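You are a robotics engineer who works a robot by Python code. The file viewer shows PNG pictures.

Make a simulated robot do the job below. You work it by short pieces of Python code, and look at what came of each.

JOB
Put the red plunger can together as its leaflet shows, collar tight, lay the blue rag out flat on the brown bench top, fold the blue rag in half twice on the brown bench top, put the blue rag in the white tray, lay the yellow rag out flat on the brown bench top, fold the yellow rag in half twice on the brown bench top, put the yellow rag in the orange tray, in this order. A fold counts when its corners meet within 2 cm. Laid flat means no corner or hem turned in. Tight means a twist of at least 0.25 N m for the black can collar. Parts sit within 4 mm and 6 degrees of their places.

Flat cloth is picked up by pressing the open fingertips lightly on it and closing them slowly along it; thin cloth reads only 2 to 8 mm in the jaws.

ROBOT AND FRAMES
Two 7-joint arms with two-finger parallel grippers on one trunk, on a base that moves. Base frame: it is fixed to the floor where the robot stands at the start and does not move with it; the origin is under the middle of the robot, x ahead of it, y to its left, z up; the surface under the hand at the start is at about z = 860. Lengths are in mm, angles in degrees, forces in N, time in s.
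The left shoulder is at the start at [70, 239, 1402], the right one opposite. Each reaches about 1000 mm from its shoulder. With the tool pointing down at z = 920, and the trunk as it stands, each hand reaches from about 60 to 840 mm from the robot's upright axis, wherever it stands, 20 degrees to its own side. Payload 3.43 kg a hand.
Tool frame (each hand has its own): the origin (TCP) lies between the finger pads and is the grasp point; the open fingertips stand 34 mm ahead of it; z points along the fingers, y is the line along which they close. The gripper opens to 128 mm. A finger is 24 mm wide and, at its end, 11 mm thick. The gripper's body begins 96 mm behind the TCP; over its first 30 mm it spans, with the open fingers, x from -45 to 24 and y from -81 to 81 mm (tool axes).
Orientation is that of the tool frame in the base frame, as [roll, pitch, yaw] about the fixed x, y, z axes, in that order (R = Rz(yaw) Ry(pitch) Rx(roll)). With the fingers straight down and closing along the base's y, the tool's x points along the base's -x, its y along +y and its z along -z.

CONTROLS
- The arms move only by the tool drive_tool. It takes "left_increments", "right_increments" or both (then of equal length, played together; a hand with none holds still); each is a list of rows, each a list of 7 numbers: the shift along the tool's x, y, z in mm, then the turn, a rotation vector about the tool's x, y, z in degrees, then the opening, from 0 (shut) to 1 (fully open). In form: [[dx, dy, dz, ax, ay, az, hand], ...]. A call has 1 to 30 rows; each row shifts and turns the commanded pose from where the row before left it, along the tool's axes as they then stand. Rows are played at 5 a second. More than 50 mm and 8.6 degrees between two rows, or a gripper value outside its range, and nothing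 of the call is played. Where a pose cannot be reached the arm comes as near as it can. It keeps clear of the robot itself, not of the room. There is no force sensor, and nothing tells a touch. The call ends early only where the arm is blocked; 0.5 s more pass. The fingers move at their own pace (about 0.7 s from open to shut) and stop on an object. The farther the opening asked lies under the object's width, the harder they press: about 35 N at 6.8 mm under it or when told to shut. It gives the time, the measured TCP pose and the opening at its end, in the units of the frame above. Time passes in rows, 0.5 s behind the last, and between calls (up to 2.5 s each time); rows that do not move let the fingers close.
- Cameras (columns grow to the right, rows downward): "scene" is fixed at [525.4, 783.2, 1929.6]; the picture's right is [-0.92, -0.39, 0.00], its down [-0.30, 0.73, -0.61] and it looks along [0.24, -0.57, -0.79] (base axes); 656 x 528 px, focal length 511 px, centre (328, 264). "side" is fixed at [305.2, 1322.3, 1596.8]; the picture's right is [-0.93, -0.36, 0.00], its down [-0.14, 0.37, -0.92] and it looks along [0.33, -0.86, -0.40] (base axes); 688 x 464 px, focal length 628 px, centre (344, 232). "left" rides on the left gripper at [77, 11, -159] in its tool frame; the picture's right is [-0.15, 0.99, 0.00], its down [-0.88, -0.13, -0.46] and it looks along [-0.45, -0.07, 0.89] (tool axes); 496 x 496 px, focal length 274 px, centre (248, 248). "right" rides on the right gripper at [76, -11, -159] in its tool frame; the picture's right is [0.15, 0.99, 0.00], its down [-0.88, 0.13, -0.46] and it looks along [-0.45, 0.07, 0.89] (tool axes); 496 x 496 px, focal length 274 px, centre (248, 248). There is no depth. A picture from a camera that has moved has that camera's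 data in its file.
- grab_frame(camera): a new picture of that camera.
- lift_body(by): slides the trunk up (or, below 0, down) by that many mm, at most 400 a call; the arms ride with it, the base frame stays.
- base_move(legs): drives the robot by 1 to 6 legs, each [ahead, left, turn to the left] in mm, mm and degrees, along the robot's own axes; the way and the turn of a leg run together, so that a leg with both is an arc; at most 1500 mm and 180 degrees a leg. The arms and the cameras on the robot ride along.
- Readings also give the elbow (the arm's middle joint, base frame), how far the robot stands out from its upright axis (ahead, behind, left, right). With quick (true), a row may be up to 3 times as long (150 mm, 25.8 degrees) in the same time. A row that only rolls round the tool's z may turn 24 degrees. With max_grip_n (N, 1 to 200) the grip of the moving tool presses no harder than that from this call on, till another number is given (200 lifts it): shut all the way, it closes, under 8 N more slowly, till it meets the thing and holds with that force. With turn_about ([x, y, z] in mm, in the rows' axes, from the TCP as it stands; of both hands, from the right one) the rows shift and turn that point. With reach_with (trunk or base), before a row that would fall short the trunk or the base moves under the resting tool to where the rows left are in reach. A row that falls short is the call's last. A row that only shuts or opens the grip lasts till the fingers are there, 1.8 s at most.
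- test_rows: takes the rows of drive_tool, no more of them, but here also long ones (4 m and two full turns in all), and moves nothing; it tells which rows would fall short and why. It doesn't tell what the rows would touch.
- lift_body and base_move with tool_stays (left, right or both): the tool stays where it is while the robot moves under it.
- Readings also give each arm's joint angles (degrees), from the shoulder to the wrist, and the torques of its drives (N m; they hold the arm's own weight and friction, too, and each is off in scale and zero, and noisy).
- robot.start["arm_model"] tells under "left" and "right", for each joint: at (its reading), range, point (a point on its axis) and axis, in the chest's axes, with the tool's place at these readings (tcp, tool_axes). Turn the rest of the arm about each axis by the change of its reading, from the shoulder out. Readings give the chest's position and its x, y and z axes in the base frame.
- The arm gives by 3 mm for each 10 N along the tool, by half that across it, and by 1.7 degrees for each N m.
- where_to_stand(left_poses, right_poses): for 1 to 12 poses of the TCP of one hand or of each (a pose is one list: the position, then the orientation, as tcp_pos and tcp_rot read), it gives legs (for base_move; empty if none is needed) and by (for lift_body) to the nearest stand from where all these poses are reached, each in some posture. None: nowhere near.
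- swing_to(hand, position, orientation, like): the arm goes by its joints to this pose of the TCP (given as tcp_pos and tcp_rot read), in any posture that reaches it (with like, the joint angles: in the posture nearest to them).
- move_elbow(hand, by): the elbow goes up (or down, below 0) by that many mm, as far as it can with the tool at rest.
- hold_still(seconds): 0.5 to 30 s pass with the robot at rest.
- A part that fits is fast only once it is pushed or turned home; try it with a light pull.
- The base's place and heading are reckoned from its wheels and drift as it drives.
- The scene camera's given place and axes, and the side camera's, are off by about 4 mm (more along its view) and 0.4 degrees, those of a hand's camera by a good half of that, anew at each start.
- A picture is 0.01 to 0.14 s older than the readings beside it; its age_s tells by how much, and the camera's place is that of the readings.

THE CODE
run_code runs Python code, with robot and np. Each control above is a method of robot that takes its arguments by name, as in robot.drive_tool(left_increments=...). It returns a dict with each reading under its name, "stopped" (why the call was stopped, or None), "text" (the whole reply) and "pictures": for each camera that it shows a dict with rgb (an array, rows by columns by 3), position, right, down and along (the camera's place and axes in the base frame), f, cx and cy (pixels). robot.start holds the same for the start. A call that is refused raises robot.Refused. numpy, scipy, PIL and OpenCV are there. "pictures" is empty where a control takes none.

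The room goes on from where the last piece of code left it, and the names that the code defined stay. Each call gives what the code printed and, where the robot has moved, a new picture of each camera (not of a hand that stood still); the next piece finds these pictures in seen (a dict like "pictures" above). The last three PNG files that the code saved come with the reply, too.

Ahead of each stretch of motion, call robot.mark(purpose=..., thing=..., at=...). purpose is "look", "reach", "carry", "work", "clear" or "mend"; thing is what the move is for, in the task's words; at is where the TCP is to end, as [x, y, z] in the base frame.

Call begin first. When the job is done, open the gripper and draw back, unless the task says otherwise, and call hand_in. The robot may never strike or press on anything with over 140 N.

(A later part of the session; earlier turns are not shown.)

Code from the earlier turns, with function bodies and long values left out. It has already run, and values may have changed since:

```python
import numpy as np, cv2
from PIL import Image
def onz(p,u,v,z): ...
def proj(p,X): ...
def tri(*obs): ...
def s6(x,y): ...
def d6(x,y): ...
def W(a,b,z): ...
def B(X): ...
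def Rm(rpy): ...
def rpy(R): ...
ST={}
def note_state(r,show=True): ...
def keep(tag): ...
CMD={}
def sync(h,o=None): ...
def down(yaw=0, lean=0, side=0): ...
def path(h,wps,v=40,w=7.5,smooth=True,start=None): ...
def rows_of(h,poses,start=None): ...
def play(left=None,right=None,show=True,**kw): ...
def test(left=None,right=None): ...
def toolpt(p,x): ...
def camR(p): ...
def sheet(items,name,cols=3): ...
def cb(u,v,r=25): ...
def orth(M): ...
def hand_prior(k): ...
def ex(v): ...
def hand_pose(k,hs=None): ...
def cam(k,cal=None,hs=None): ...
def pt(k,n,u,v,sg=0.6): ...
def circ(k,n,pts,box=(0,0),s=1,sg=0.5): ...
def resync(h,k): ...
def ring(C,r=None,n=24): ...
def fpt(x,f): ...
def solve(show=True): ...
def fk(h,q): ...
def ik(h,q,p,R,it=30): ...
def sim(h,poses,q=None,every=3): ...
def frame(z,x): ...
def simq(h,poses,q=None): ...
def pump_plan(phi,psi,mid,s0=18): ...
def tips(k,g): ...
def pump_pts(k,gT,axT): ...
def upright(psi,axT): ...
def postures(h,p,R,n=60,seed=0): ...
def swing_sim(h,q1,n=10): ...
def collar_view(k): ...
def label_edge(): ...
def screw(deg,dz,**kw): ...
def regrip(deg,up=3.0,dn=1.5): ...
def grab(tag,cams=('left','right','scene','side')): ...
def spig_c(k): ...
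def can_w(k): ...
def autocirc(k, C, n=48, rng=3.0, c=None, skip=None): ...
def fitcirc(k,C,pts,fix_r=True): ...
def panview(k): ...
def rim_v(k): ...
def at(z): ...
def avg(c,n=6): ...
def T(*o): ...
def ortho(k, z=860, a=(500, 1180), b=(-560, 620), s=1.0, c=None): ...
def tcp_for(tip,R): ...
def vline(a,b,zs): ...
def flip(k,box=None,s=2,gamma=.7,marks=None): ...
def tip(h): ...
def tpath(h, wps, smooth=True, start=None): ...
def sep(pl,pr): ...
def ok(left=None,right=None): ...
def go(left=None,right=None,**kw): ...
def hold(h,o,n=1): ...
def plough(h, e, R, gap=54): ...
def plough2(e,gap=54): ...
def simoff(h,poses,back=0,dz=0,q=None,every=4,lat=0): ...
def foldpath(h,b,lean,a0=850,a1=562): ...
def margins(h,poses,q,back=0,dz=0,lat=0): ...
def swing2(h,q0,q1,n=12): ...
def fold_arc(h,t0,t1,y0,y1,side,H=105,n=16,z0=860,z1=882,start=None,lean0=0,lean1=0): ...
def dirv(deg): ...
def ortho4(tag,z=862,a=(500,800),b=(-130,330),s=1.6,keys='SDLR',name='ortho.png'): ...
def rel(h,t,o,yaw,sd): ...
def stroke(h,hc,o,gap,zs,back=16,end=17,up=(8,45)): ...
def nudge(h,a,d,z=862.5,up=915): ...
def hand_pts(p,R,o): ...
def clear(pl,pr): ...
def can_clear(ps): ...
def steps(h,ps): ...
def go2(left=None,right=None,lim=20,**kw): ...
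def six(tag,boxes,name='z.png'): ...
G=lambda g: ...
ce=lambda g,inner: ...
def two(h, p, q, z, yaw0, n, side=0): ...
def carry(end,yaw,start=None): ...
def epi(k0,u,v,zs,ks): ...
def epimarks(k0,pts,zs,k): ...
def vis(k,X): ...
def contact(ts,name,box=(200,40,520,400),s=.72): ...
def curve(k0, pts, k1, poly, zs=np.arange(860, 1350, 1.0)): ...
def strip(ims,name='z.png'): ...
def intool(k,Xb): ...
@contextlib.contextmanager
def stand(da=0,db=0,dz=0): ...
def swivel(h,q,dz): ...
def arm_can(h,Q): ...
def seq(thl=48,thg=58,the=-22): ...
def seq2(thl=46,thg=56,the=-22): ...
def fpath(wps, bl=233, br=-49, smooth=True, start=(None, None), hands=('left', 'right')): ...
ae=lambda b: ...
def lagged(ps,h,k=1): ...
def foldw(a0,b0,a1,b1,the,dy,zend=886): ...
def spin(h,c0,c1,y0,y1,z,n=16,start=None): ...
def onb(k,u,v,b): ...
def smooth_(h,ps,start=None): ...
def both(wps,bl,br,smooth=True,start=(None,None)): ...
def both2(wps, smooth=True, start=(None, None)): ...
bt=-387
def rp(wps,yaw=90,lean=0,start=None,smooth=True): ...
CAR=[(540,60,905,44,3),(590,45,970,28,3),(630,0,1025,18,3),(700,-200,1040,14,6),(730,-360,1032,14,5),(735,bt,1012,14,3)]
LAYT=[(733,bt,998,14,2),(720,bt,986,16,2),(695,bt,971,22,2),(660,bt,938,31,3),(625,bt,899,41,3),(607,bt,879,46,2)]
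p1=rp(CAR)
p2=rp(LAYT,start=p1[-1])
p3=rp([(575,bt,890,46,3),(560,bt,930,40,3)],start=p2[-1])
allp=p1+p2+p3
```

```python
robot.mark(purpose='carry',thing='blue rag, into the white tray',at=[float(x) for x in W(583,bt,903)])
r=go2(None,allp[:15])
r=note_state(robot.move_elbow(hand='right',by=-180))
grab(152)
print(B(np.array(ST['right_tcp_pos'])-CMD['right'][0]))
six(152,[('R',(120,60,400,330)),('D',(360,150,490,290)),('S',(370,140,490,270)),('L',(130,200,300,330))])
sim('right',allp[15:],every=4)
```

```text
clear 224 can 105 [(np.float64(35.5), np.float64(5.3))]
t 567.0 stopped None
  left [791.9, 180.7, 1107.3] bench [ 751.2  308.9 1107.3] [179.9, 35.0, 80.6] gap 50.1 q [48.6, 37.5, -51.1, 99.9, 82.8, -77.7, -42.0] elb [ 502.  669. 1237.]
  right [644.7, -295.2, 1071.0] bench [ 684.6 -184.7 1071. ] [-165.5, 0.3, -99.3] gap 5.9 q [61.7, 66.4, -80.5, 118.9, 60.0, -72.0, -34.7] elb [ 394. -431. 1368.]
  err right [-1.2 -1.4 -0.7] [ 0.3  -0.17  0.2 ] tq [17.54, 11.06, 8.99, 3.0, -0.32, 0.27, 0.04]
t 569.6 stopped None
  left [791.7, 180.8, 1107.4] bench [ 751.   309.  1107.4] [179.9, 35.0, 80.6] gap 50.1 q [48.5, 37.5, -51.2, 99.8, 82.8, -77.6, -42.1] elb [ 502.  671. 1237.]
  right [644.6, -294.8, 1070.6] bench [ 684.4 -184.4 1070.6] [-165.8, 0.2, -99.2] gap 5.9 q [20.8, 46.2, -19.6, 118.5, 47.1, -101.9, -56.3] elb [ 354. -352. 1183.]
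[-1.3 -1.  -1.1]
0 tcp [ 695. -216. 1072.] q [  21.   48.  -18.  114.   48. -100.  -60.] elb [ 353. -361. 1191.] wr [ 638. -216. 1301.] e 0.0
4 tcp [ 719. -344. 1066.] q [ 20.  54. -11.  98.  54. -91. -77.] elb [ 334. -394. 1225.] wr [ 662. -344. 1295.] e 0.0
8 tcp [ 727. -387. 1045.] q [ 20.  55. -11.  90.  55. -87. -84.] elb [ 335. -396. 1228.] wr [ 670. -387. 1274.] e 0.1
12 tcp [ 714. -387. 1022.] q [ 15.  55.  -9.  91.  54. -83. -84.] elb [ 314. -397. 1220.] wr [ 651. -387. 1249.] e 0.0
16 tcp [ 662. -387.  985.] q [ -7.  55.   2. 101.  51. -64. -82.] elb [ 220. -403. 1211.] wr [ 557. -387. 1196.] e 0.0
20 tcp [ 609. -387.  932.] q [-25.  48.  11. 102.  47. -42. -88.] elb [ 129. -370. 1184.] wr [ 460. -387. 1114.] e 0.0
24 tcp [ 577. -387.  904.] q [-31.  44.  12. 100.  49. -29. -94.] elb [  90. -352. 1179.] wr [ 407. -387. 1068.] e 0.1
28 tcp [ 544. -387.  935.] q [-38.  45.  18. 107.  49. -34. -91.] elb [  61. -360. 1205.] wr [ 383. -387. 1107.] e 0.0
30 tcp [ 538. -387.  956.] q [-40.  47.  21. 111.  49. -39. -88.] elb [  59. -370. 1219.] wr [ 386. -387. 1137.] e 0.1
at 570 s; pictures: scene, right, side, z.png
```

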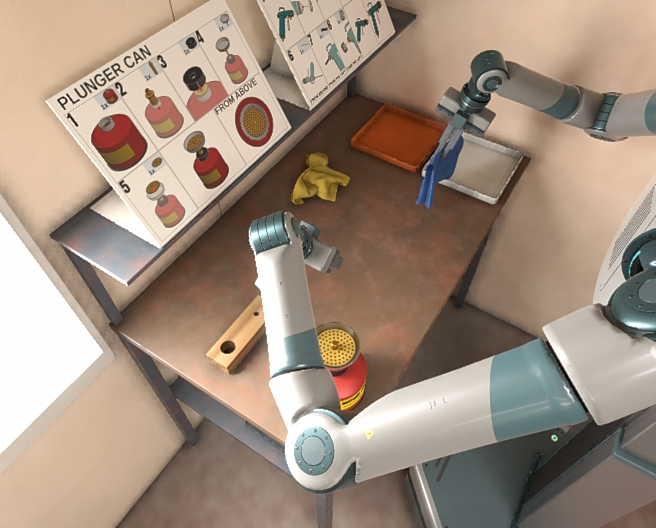

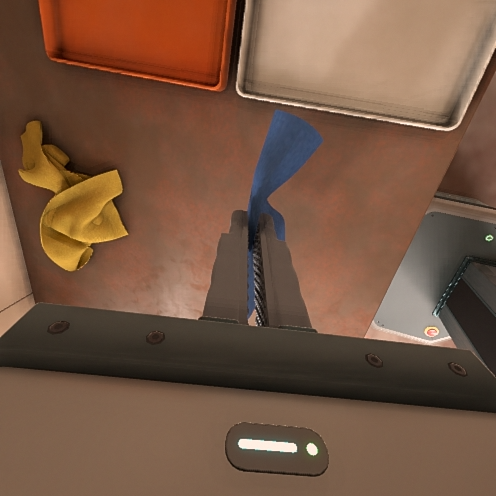

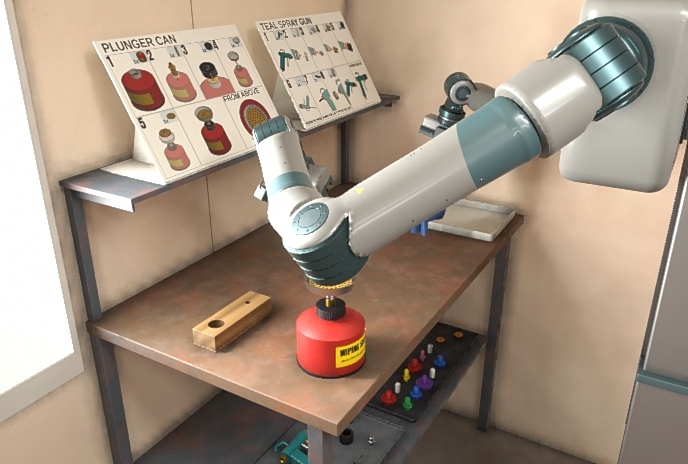

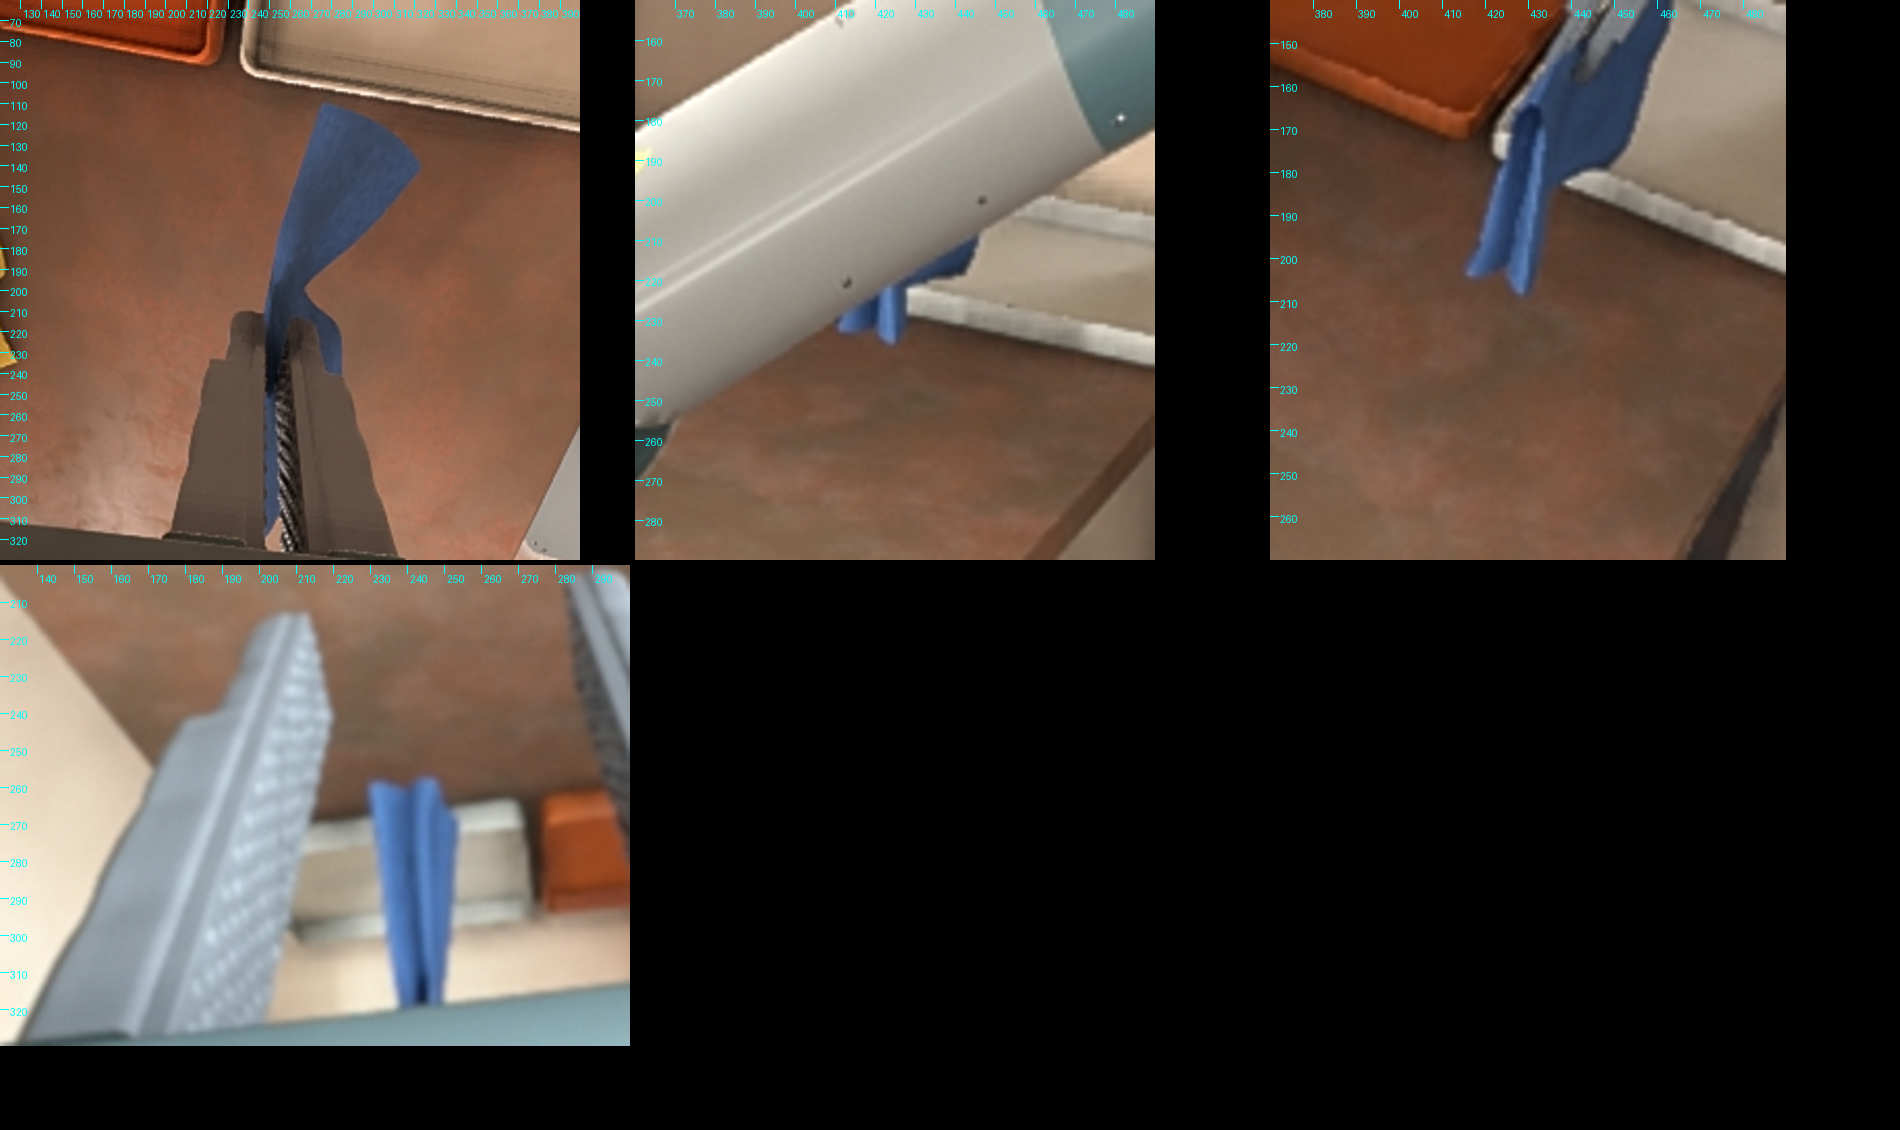

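```python
print('tip',B(tip('right')))
print('near leaf L',T(('S152',429,208.5),('D152',424,235.5),('L152',231,259)))
print('far leaf L',T(('S152',416,203.5),('D152',411,232),('L152',245,257.5)))
print('right corner',T(('S152',449,179),('R152',321,140)),T(('D152',443,218),('R152',321,140)))
print('right top',T(('S152',462,143),('R152',273,110)))
for z in(905,912,920):
    print(z,[B(onz(cam('R152'),u,v,z)).round().tolist() for u,v in[(321,140),(295,172),(278,188),(266,199),(275,210),(284,222),(285,240)]])
sheet([('S152',(405,130,475,215),9),('R152',(230,90,340,260),4.5),('D152',(400,195,460,245),10)],'z.png')
```

```text
tip [ 694.2 -183.3 1038.8]
near leaf L (array([ 674.5, -118.1,  907.3]), [1.1, 1.7, 1.8])
far leaf L (array([ 710. , -109.6,  913.3]), [1.4, 1.6, 2.9])
right corner (array([ 664.6, -243.1,  920.9]), [6.3, 6.3]) (array([ 663.8, -242.6,  918.6]), [5.6, 5.6])
right top (array([ 679.5, -265.2, 1036.5]), [13.3, 13.3])
905 [[658.0, -244.0, 905.0], [678.0, -206.0, 905.0], [693.0, -184.0, 905.0], [705.0, -168.0, 905.0], [691.0, -157.0, 905.0], [677.0, -144.0, 905.0], [671.0, -121.0, 905.0]]
912 [[658.0, -244.0, 912.0], [677.0, -207.0, 912.0], [692.0, -186.0, 912.0], [704.0, -170.0, 912.0], [691.0, -159.0, 912.0], [677.0, -147.0, 912.0], [671.0, -124.0, 912.0]]
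920 [[659.0, -245.0, 920.0], [677.0, -209.0, 920.0], [692.0, -188.0, 920.0], [703.0, -172.0, 920.0], [690.0, -162.0, 920.0], [677.0, -150.0, 920.0], [671.0, -128.0, 920.0]]
at 570 s; pictures: z.png
```

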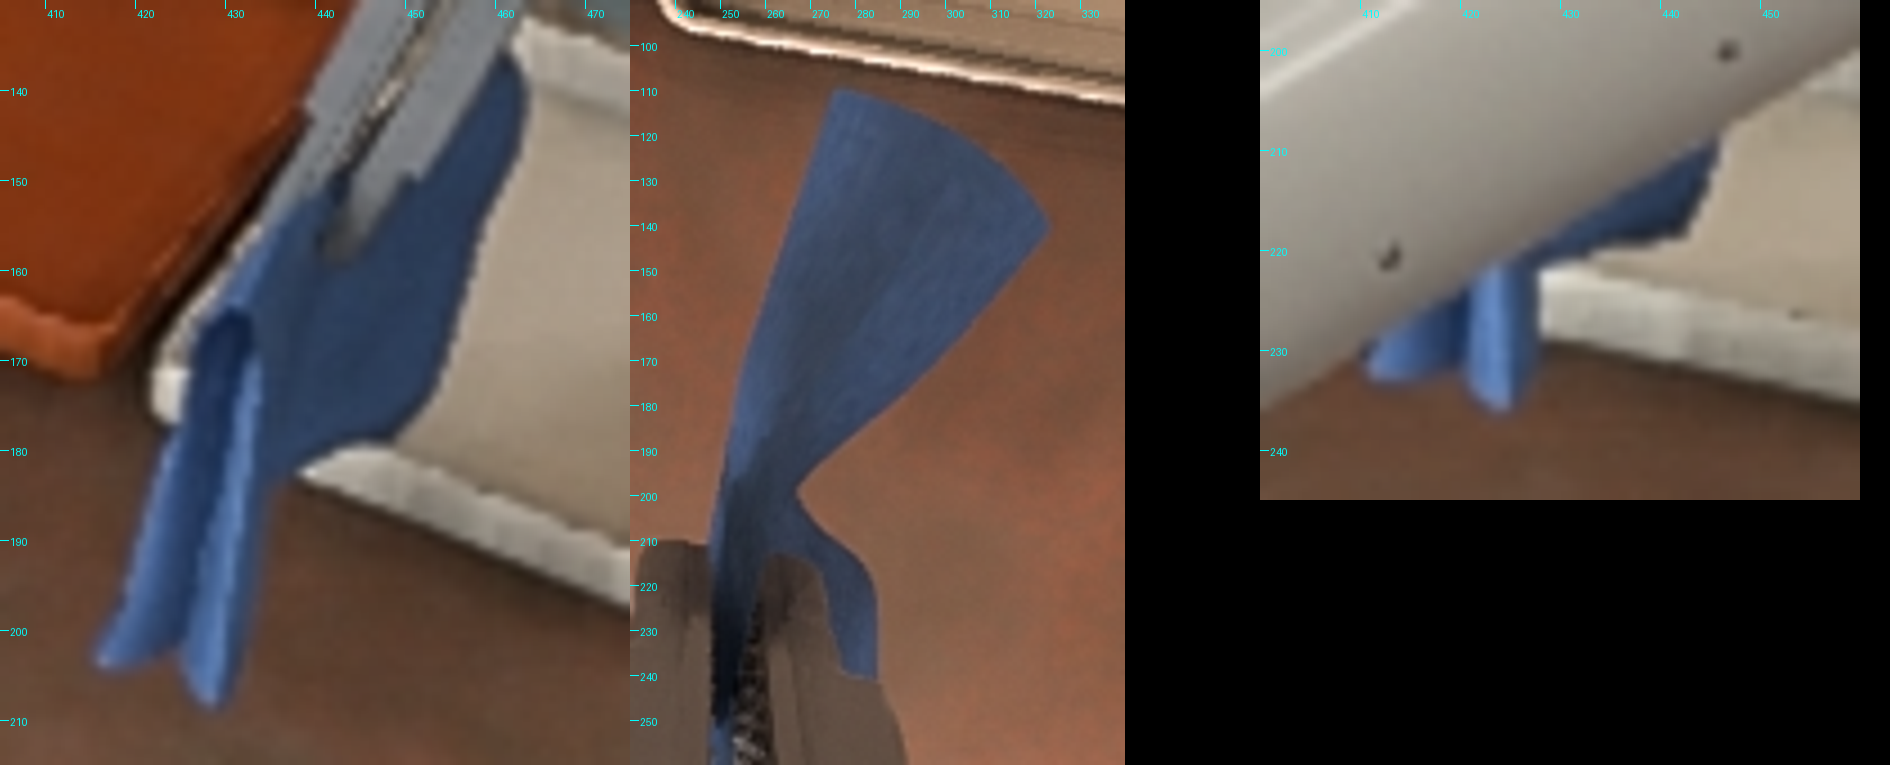

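```python
IN=[(775,-300,1036,14,5),(845,-378,1022,14,4),(848,bt,1006,14,2),(838,bt,993,14,2),(815,bt,987,15,2),(780,bt,983,17,3),(745,bt,975,20,3),(705,bt,958,25,3)]
FIN=[(665,bt,930,32,3),(628,bt,898,41,3),(607,bt,880,46,3)]
p1=rp(IN);p2=rp(FIN,start=p1[-1])
print(ok(None,p1+p2),steps('right',p1+p2))
Q,e,m=simq('right',p1+p2);eb=np.array([B(fk('right',x)[2][3]) for x in Q]);print(e,m,eb[:,1].min(),Q[:,5].max())
assert eb[:,1].min()>-425
r=go2(None,p1)
grab(153)
six(153,[('R',(100,40,400,330)),('D',(380,150,520,260)),('S',(400,100,530,210)),('L',(190,230,320,330))])
```

```text
True (np.float64(28.4), np.float64(3.0))
0.24000568692948449 [ 36.  67. 126.  28. 111.  14.  78.] -402.4 -27.64590750446042
clear 438 can 105 [(np.float64(28.4), np.float64(1.7))]
t 575.5 stopped None
  left [792.1, 179.1, 1108.0] bench [ 751.7  307.4 1108. ] [179.9, 35.0, 80.6] gap 50.1 q [48.5, 37.4, -51.2, 99.6, 82.8, -77.6, -42.2] elb [ 502.  671. 1237.]
  right [618.5, -497.3, 987.6] bench [ 692.1 -388.4  987.6] [-155.0, 0.2, -99.5] gap 5.9 q [0.4, 56.6, -4.3, 96.4, 53.2, -65.5, -81.9] elb [ 250. -407. 1218.]
  err right [ 1.5 -1.4 -1.2] [ 0.2 -0.   0. ] tq [11.58, 29.45, 8.53, 5.47, -0.13, 0.8, 0.01]
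at 576 s; pictures: scene, right, side, z.png
```

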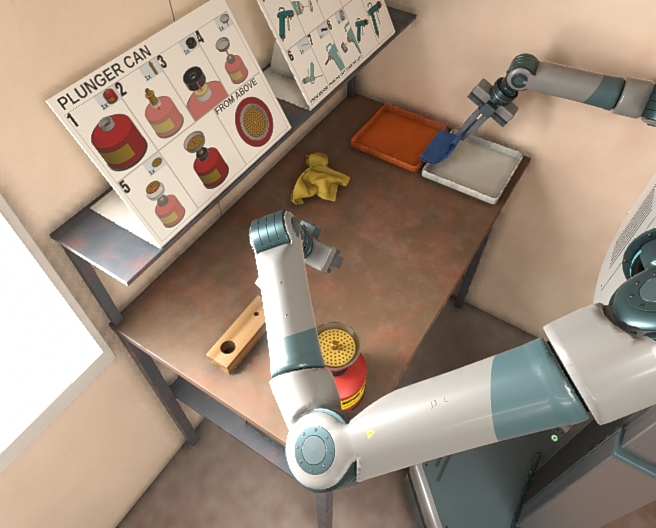

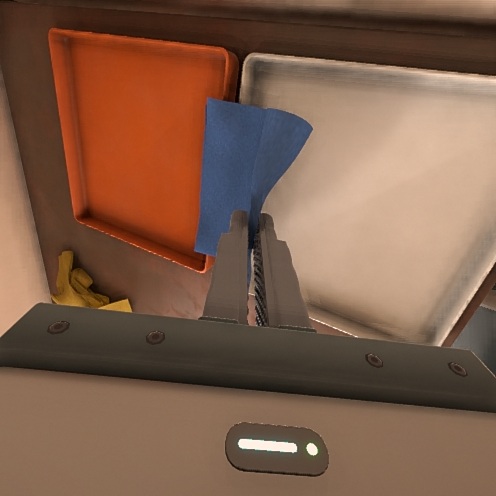

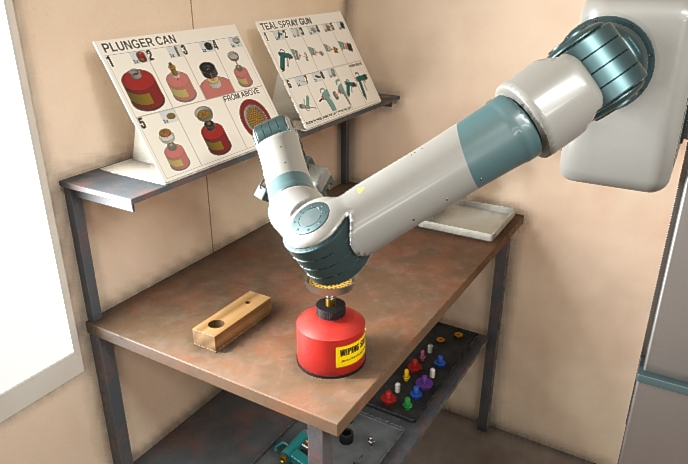

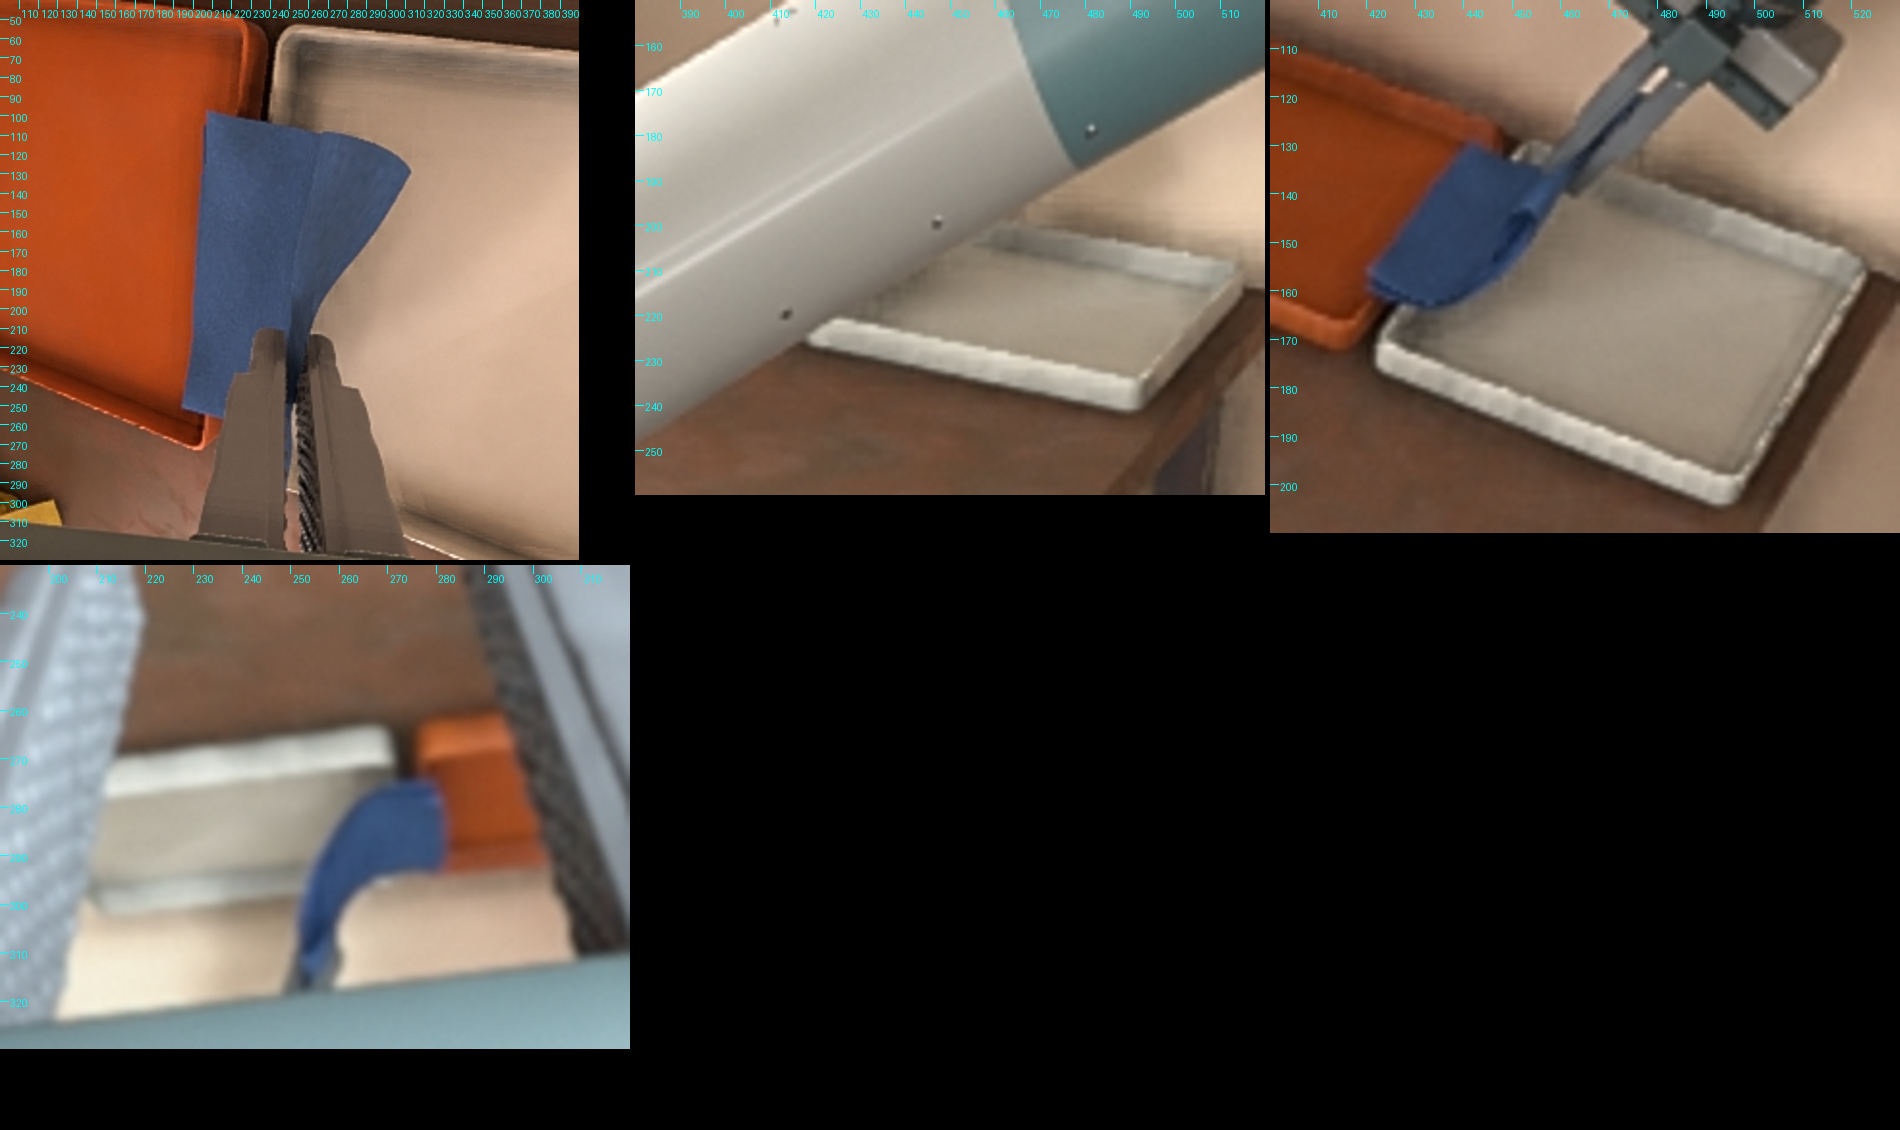

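```python
print([B(onz(cam('R153'),u,v,888)).round().tolist() for u,v in[(207,98),(194,250)]],[B(onz(cam('R153'),u,v,882)).round().tolist() for u,v in[(245,55),(400,65)]])
r=go2(None,p2)
grab(154)
six(154,[('R',(100,40,400,330)),('S',(400,100,530,210)),('L',(190,230,320,330))])
ortho4(154,z=868,a=(510,800),b=(-530,-250),s=2.8,keys='SR')
```

```text
[[797.0, -469.0, 888.0], [800.0, -306.0, 888.0]] [[766.0, -506.0, 882.0], [643.0, -509.0, 882.0]]
clear 619 can 105 [(np.float64(18.1), np.float64(3.0))]
t 578.4 stopped None
  left [791.9, 179.2, 1108.1] bench [ 751.5  307.4 1108.1] [179.9, 35.0, 80.6] gap 50.1 q [48.6, 37.4, -51.2, 99.5, 82.8, -77.6, -42.3] elb [ 502.  669. 1238.]
  right [512.0, -479.7, 904.2] bench [ 584.2 -388.6  904.2] [-134.3, 0.3, -99.3] gap 5.8 q [-30.6, 47.1, 9.3, 99.1, 48.1, -26.4, -90.4] elb [ 100. -365. 1193.]
  err right [ 1.6 -1.6  0.6] [0.3 0.3 0.2] tq [0.98, 22.75, 7.36, 5.72, -0.07, 1.11, 0.01]
at 578 s; pictures: scene, right, side, z.png, ortho.png
```

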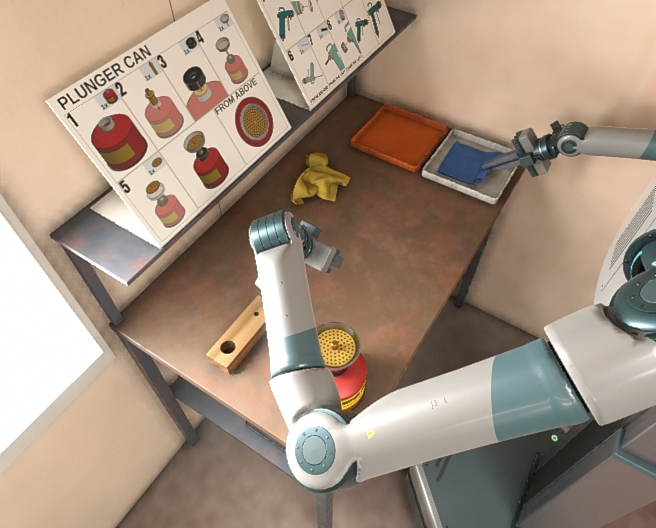

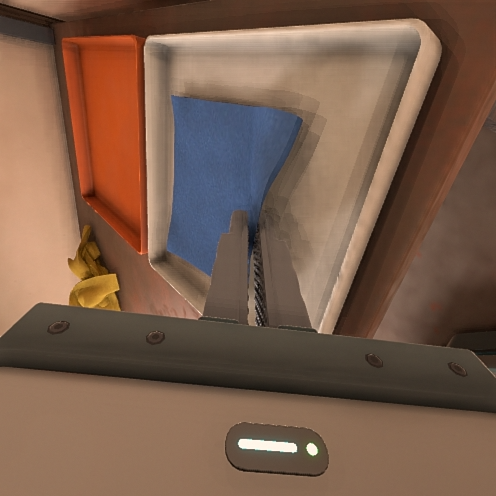

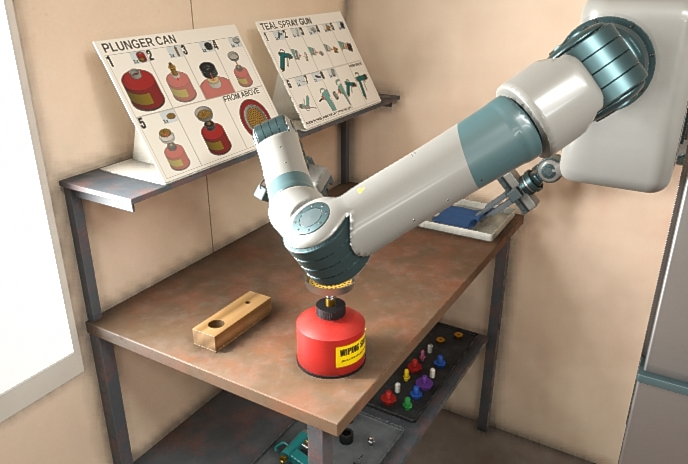

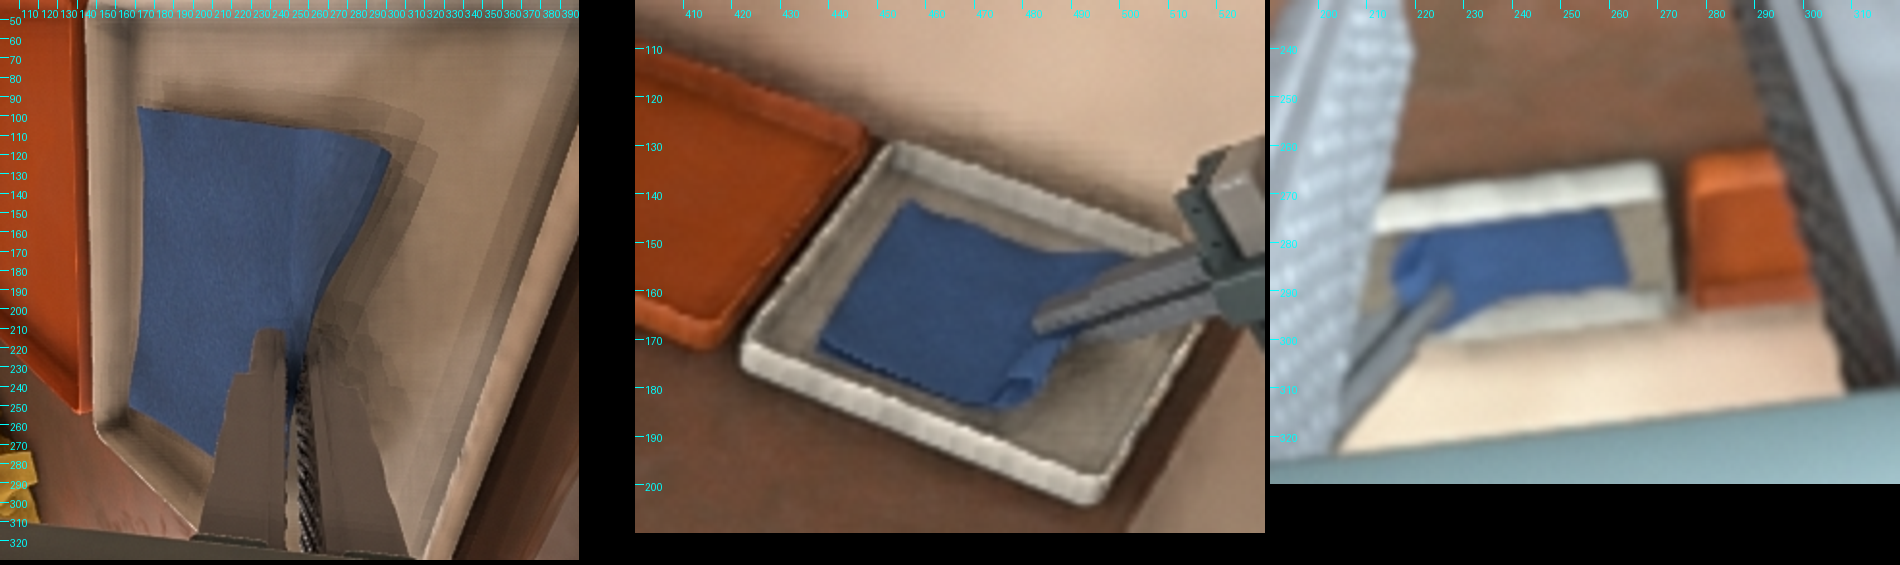

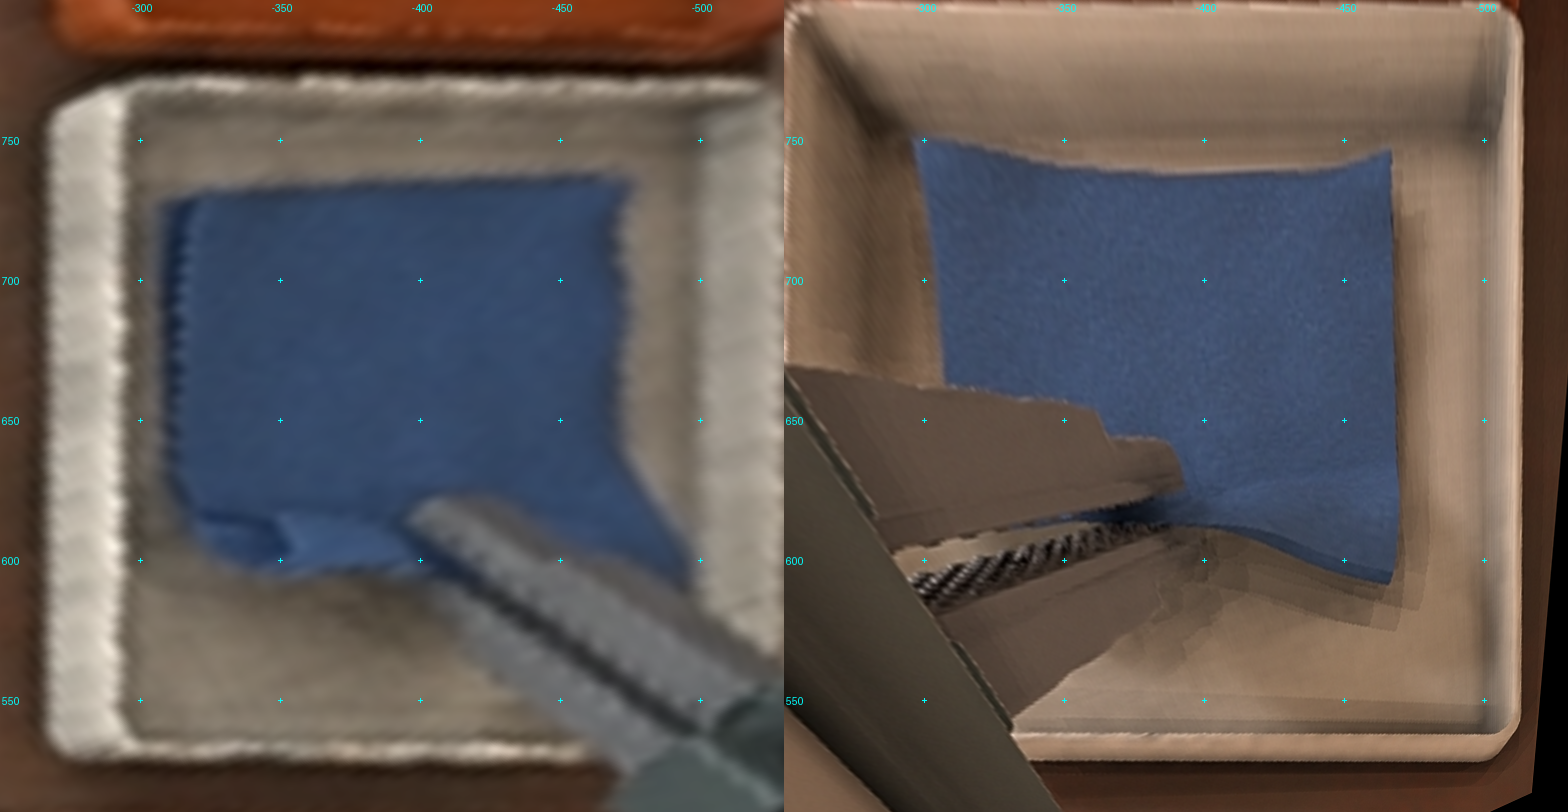

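```python
_,pr=fpath([('l',604,878,20,46,2),('l',596,878,34,45,1),('l',563,884,36,42,4),('l',560,900,36,38,2),('l',585,960,36,26,4)],0,bt)
Q,e,m=simq('right',pr);eb=np.array([B(fk('right',x)[2][3]) for x in Q]);print(e,m,eb[:,1].min(),Q[:,5].max())
assert eb[:,1].min()>-425
robot.mark(purpose='clear',thing='blue rag in the white tray',at=[float(x) for x in W(586,bt,998)])
r=go2(None,pr)
grab(155)
six(155,[('R',(60,60,360,330)),('S',(400,100,530,210)),('L',(190,230,320,330))])
ortho4(155,z=868,a=(510,800),b=(-530,-250),s=2.8,keys='SR')
```

```text
0.09551318778601761 [ 30.  69. 132.  33. 110.  57.  82.] -429.4 -27.151797266516482
Traceback (most recent call last):
  File "code284", line 4, in <module>
    assert eb[:,1].min()>-425
           ^^^^^^^^^^^^^^^^^^
AssertionError
at 578 s; pictures: none, as the robot has not moved
```

```python
_,pr=fpath([('l',604,878,20,46,2),('l',596,878,34,45,1),('l',563,884,36,42,4),('l',560,900,36,38,2)],0,bt,smooth=False)
pr=smooth_('right',pr+tpath('right',[dict(t=(615,-355,965),R=down(90,0,26),n=4)],start=pr[-1],smooth=False))
Q,e,m=simq('right',pr);eb=np.array([B(fk('right',x)[2][3]) for x in Q]);print(e,m,eb[:,1].min(),Q[:,5].max())
assert eb[:,1].min()>-430
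robot.mark(purpose='clear',thing='blue rag in the white tray',at=[float(x) for x in W(600,-355,996)])
r=go2(None,pr)
grab(155)
six(155,[('R',(60,30,360,330)),('S',(400,100,530,210)),('L',(190,230,320,330))])
ortho4(155,z=868,a=(510,800),b=(-530,-250),s=2.8,keys='SR')
```

```text
0.09547009525500556 [ 30.  69. 132.  31. 115.  52.  82.] -417.6 -27.151797266516482
clear 595 can 105 [(np.float64(20.3), np.float64(3.0))]
t 582.5 stopped None
  left [791.7, 179.2, 1108.2] bench [ 751.3  307.4 1108.2] [179.9, 35.0, 80.6] gap 50.1 q [48.6, 37.4, -51.2, 99.7, 82.9, -77.7, -42.1] elb [ 502.  668. 1235.]
  right [533.9, -450.5, 994.6] bench [ 600.9 -356.2  994.6] [-154.1, 0.3, -99.6] gap 35.9 q [-22.5, 59.0, 8.6, 113.4, 50.0, -62.0, -72.6] elb [ 163. -419. 1244.]
  err right [ 0.8 -1.2 -1. ] [ 0.3  0.1 -0.1] tq [5.9, 25.67, 8.7, 5.53, -0.29, 0.65, 0.01]
at 582 s; pictures: scene, right, side, z.png, ortho.png
```

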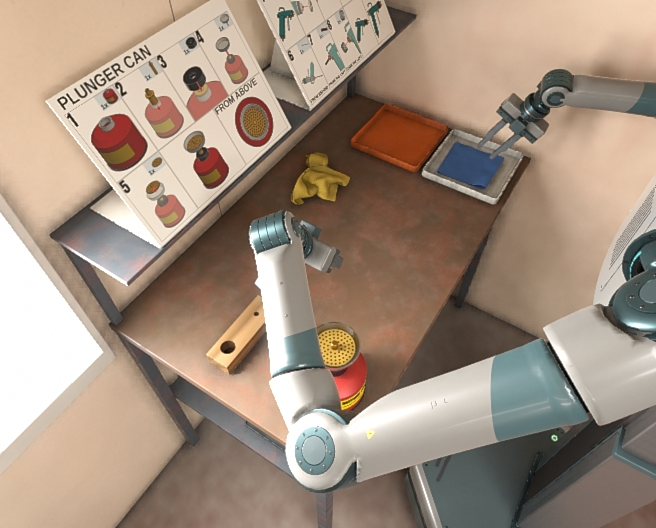

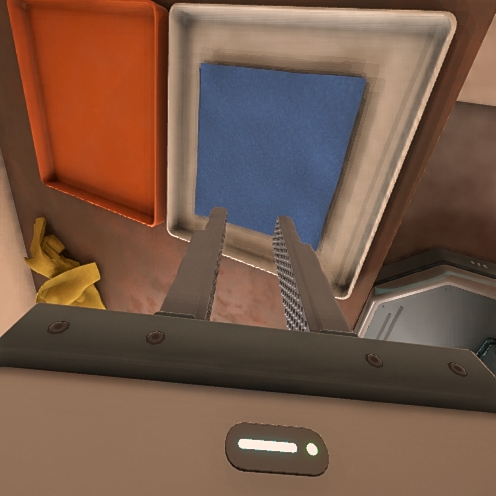

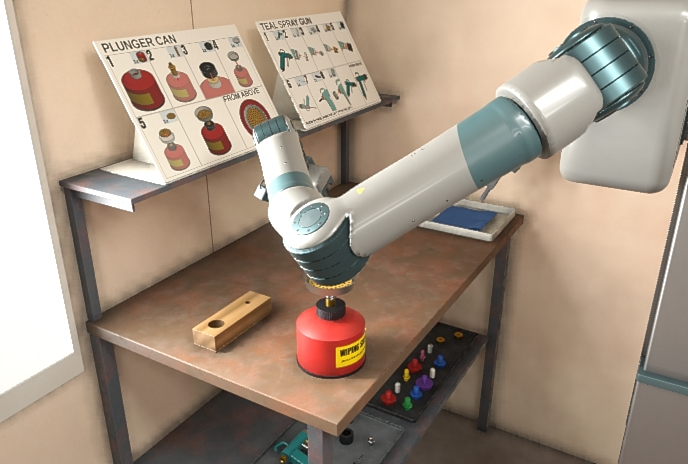

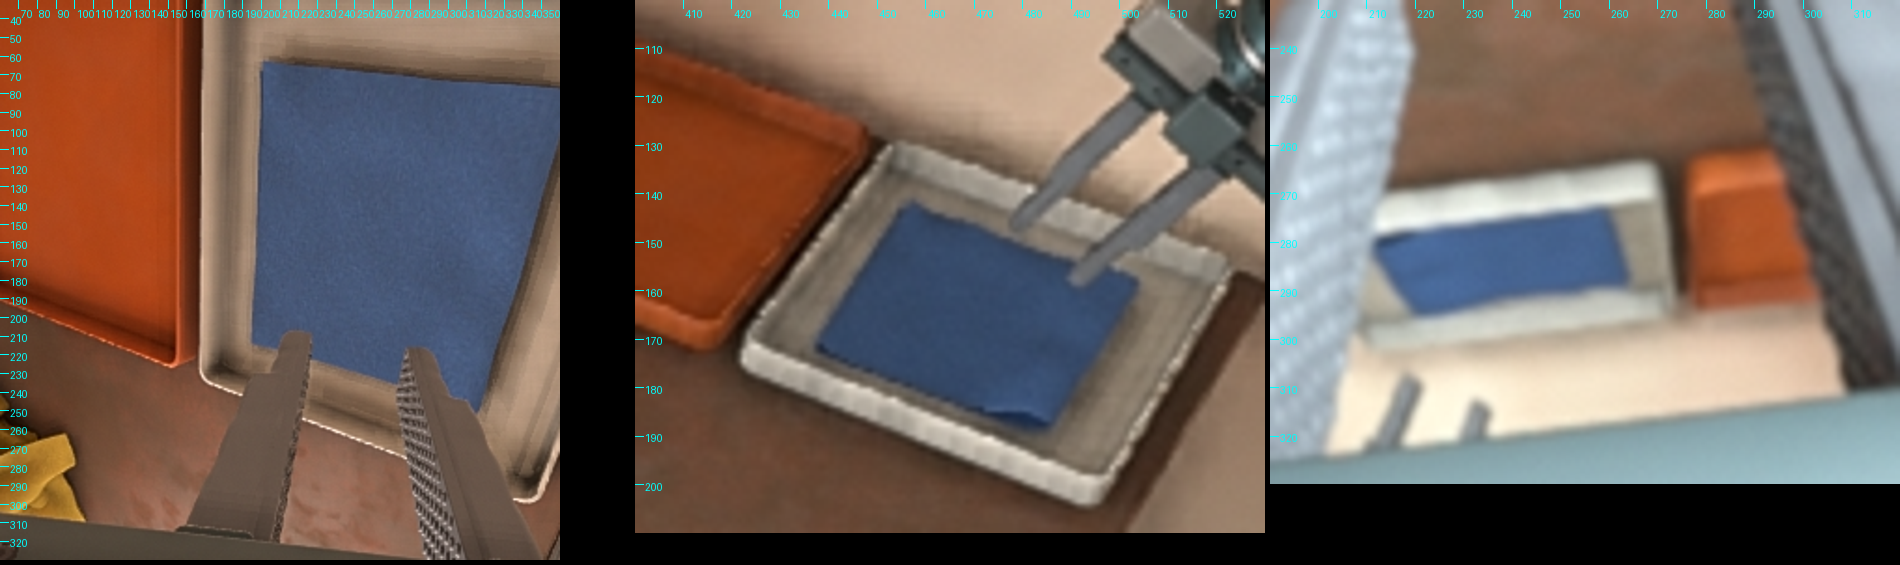

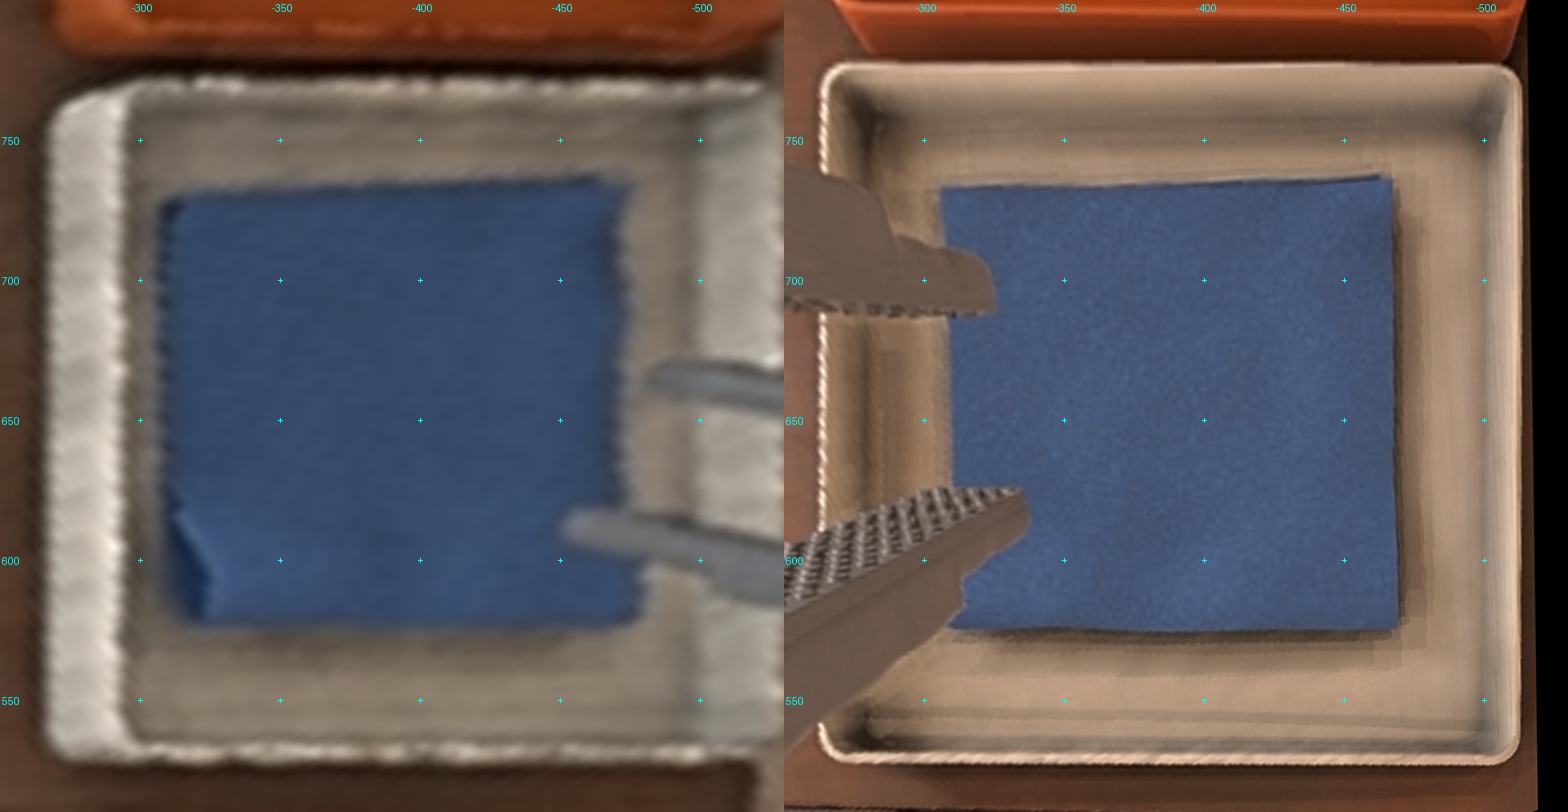

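```python
ims=[ortho(k,861,a=(880,1170),b=(-260,70),s=2.6) for k in('R133','R142','R149','S155')]
o=Image.new('RGB',(ims[0].width*2,ims[0].height*2))
for i,im in enumerate(ims): o.paste(im,((i%2)*im.width,(i//2)*im.height))
o.save('ortho.png')
sheet([('R133',(30,5,200,215),3.6),('R142',(0,50,140,290),3.2),('R152',(5,105,145,285),4.2),('L150',(320,170,430,260),5.5),('S155',(280,140,360,215),7.5),('D145',(275,195,355,255),7.5)],'z.png')
```

```text
at 582 s; pictures: ortho.png, z.png
```

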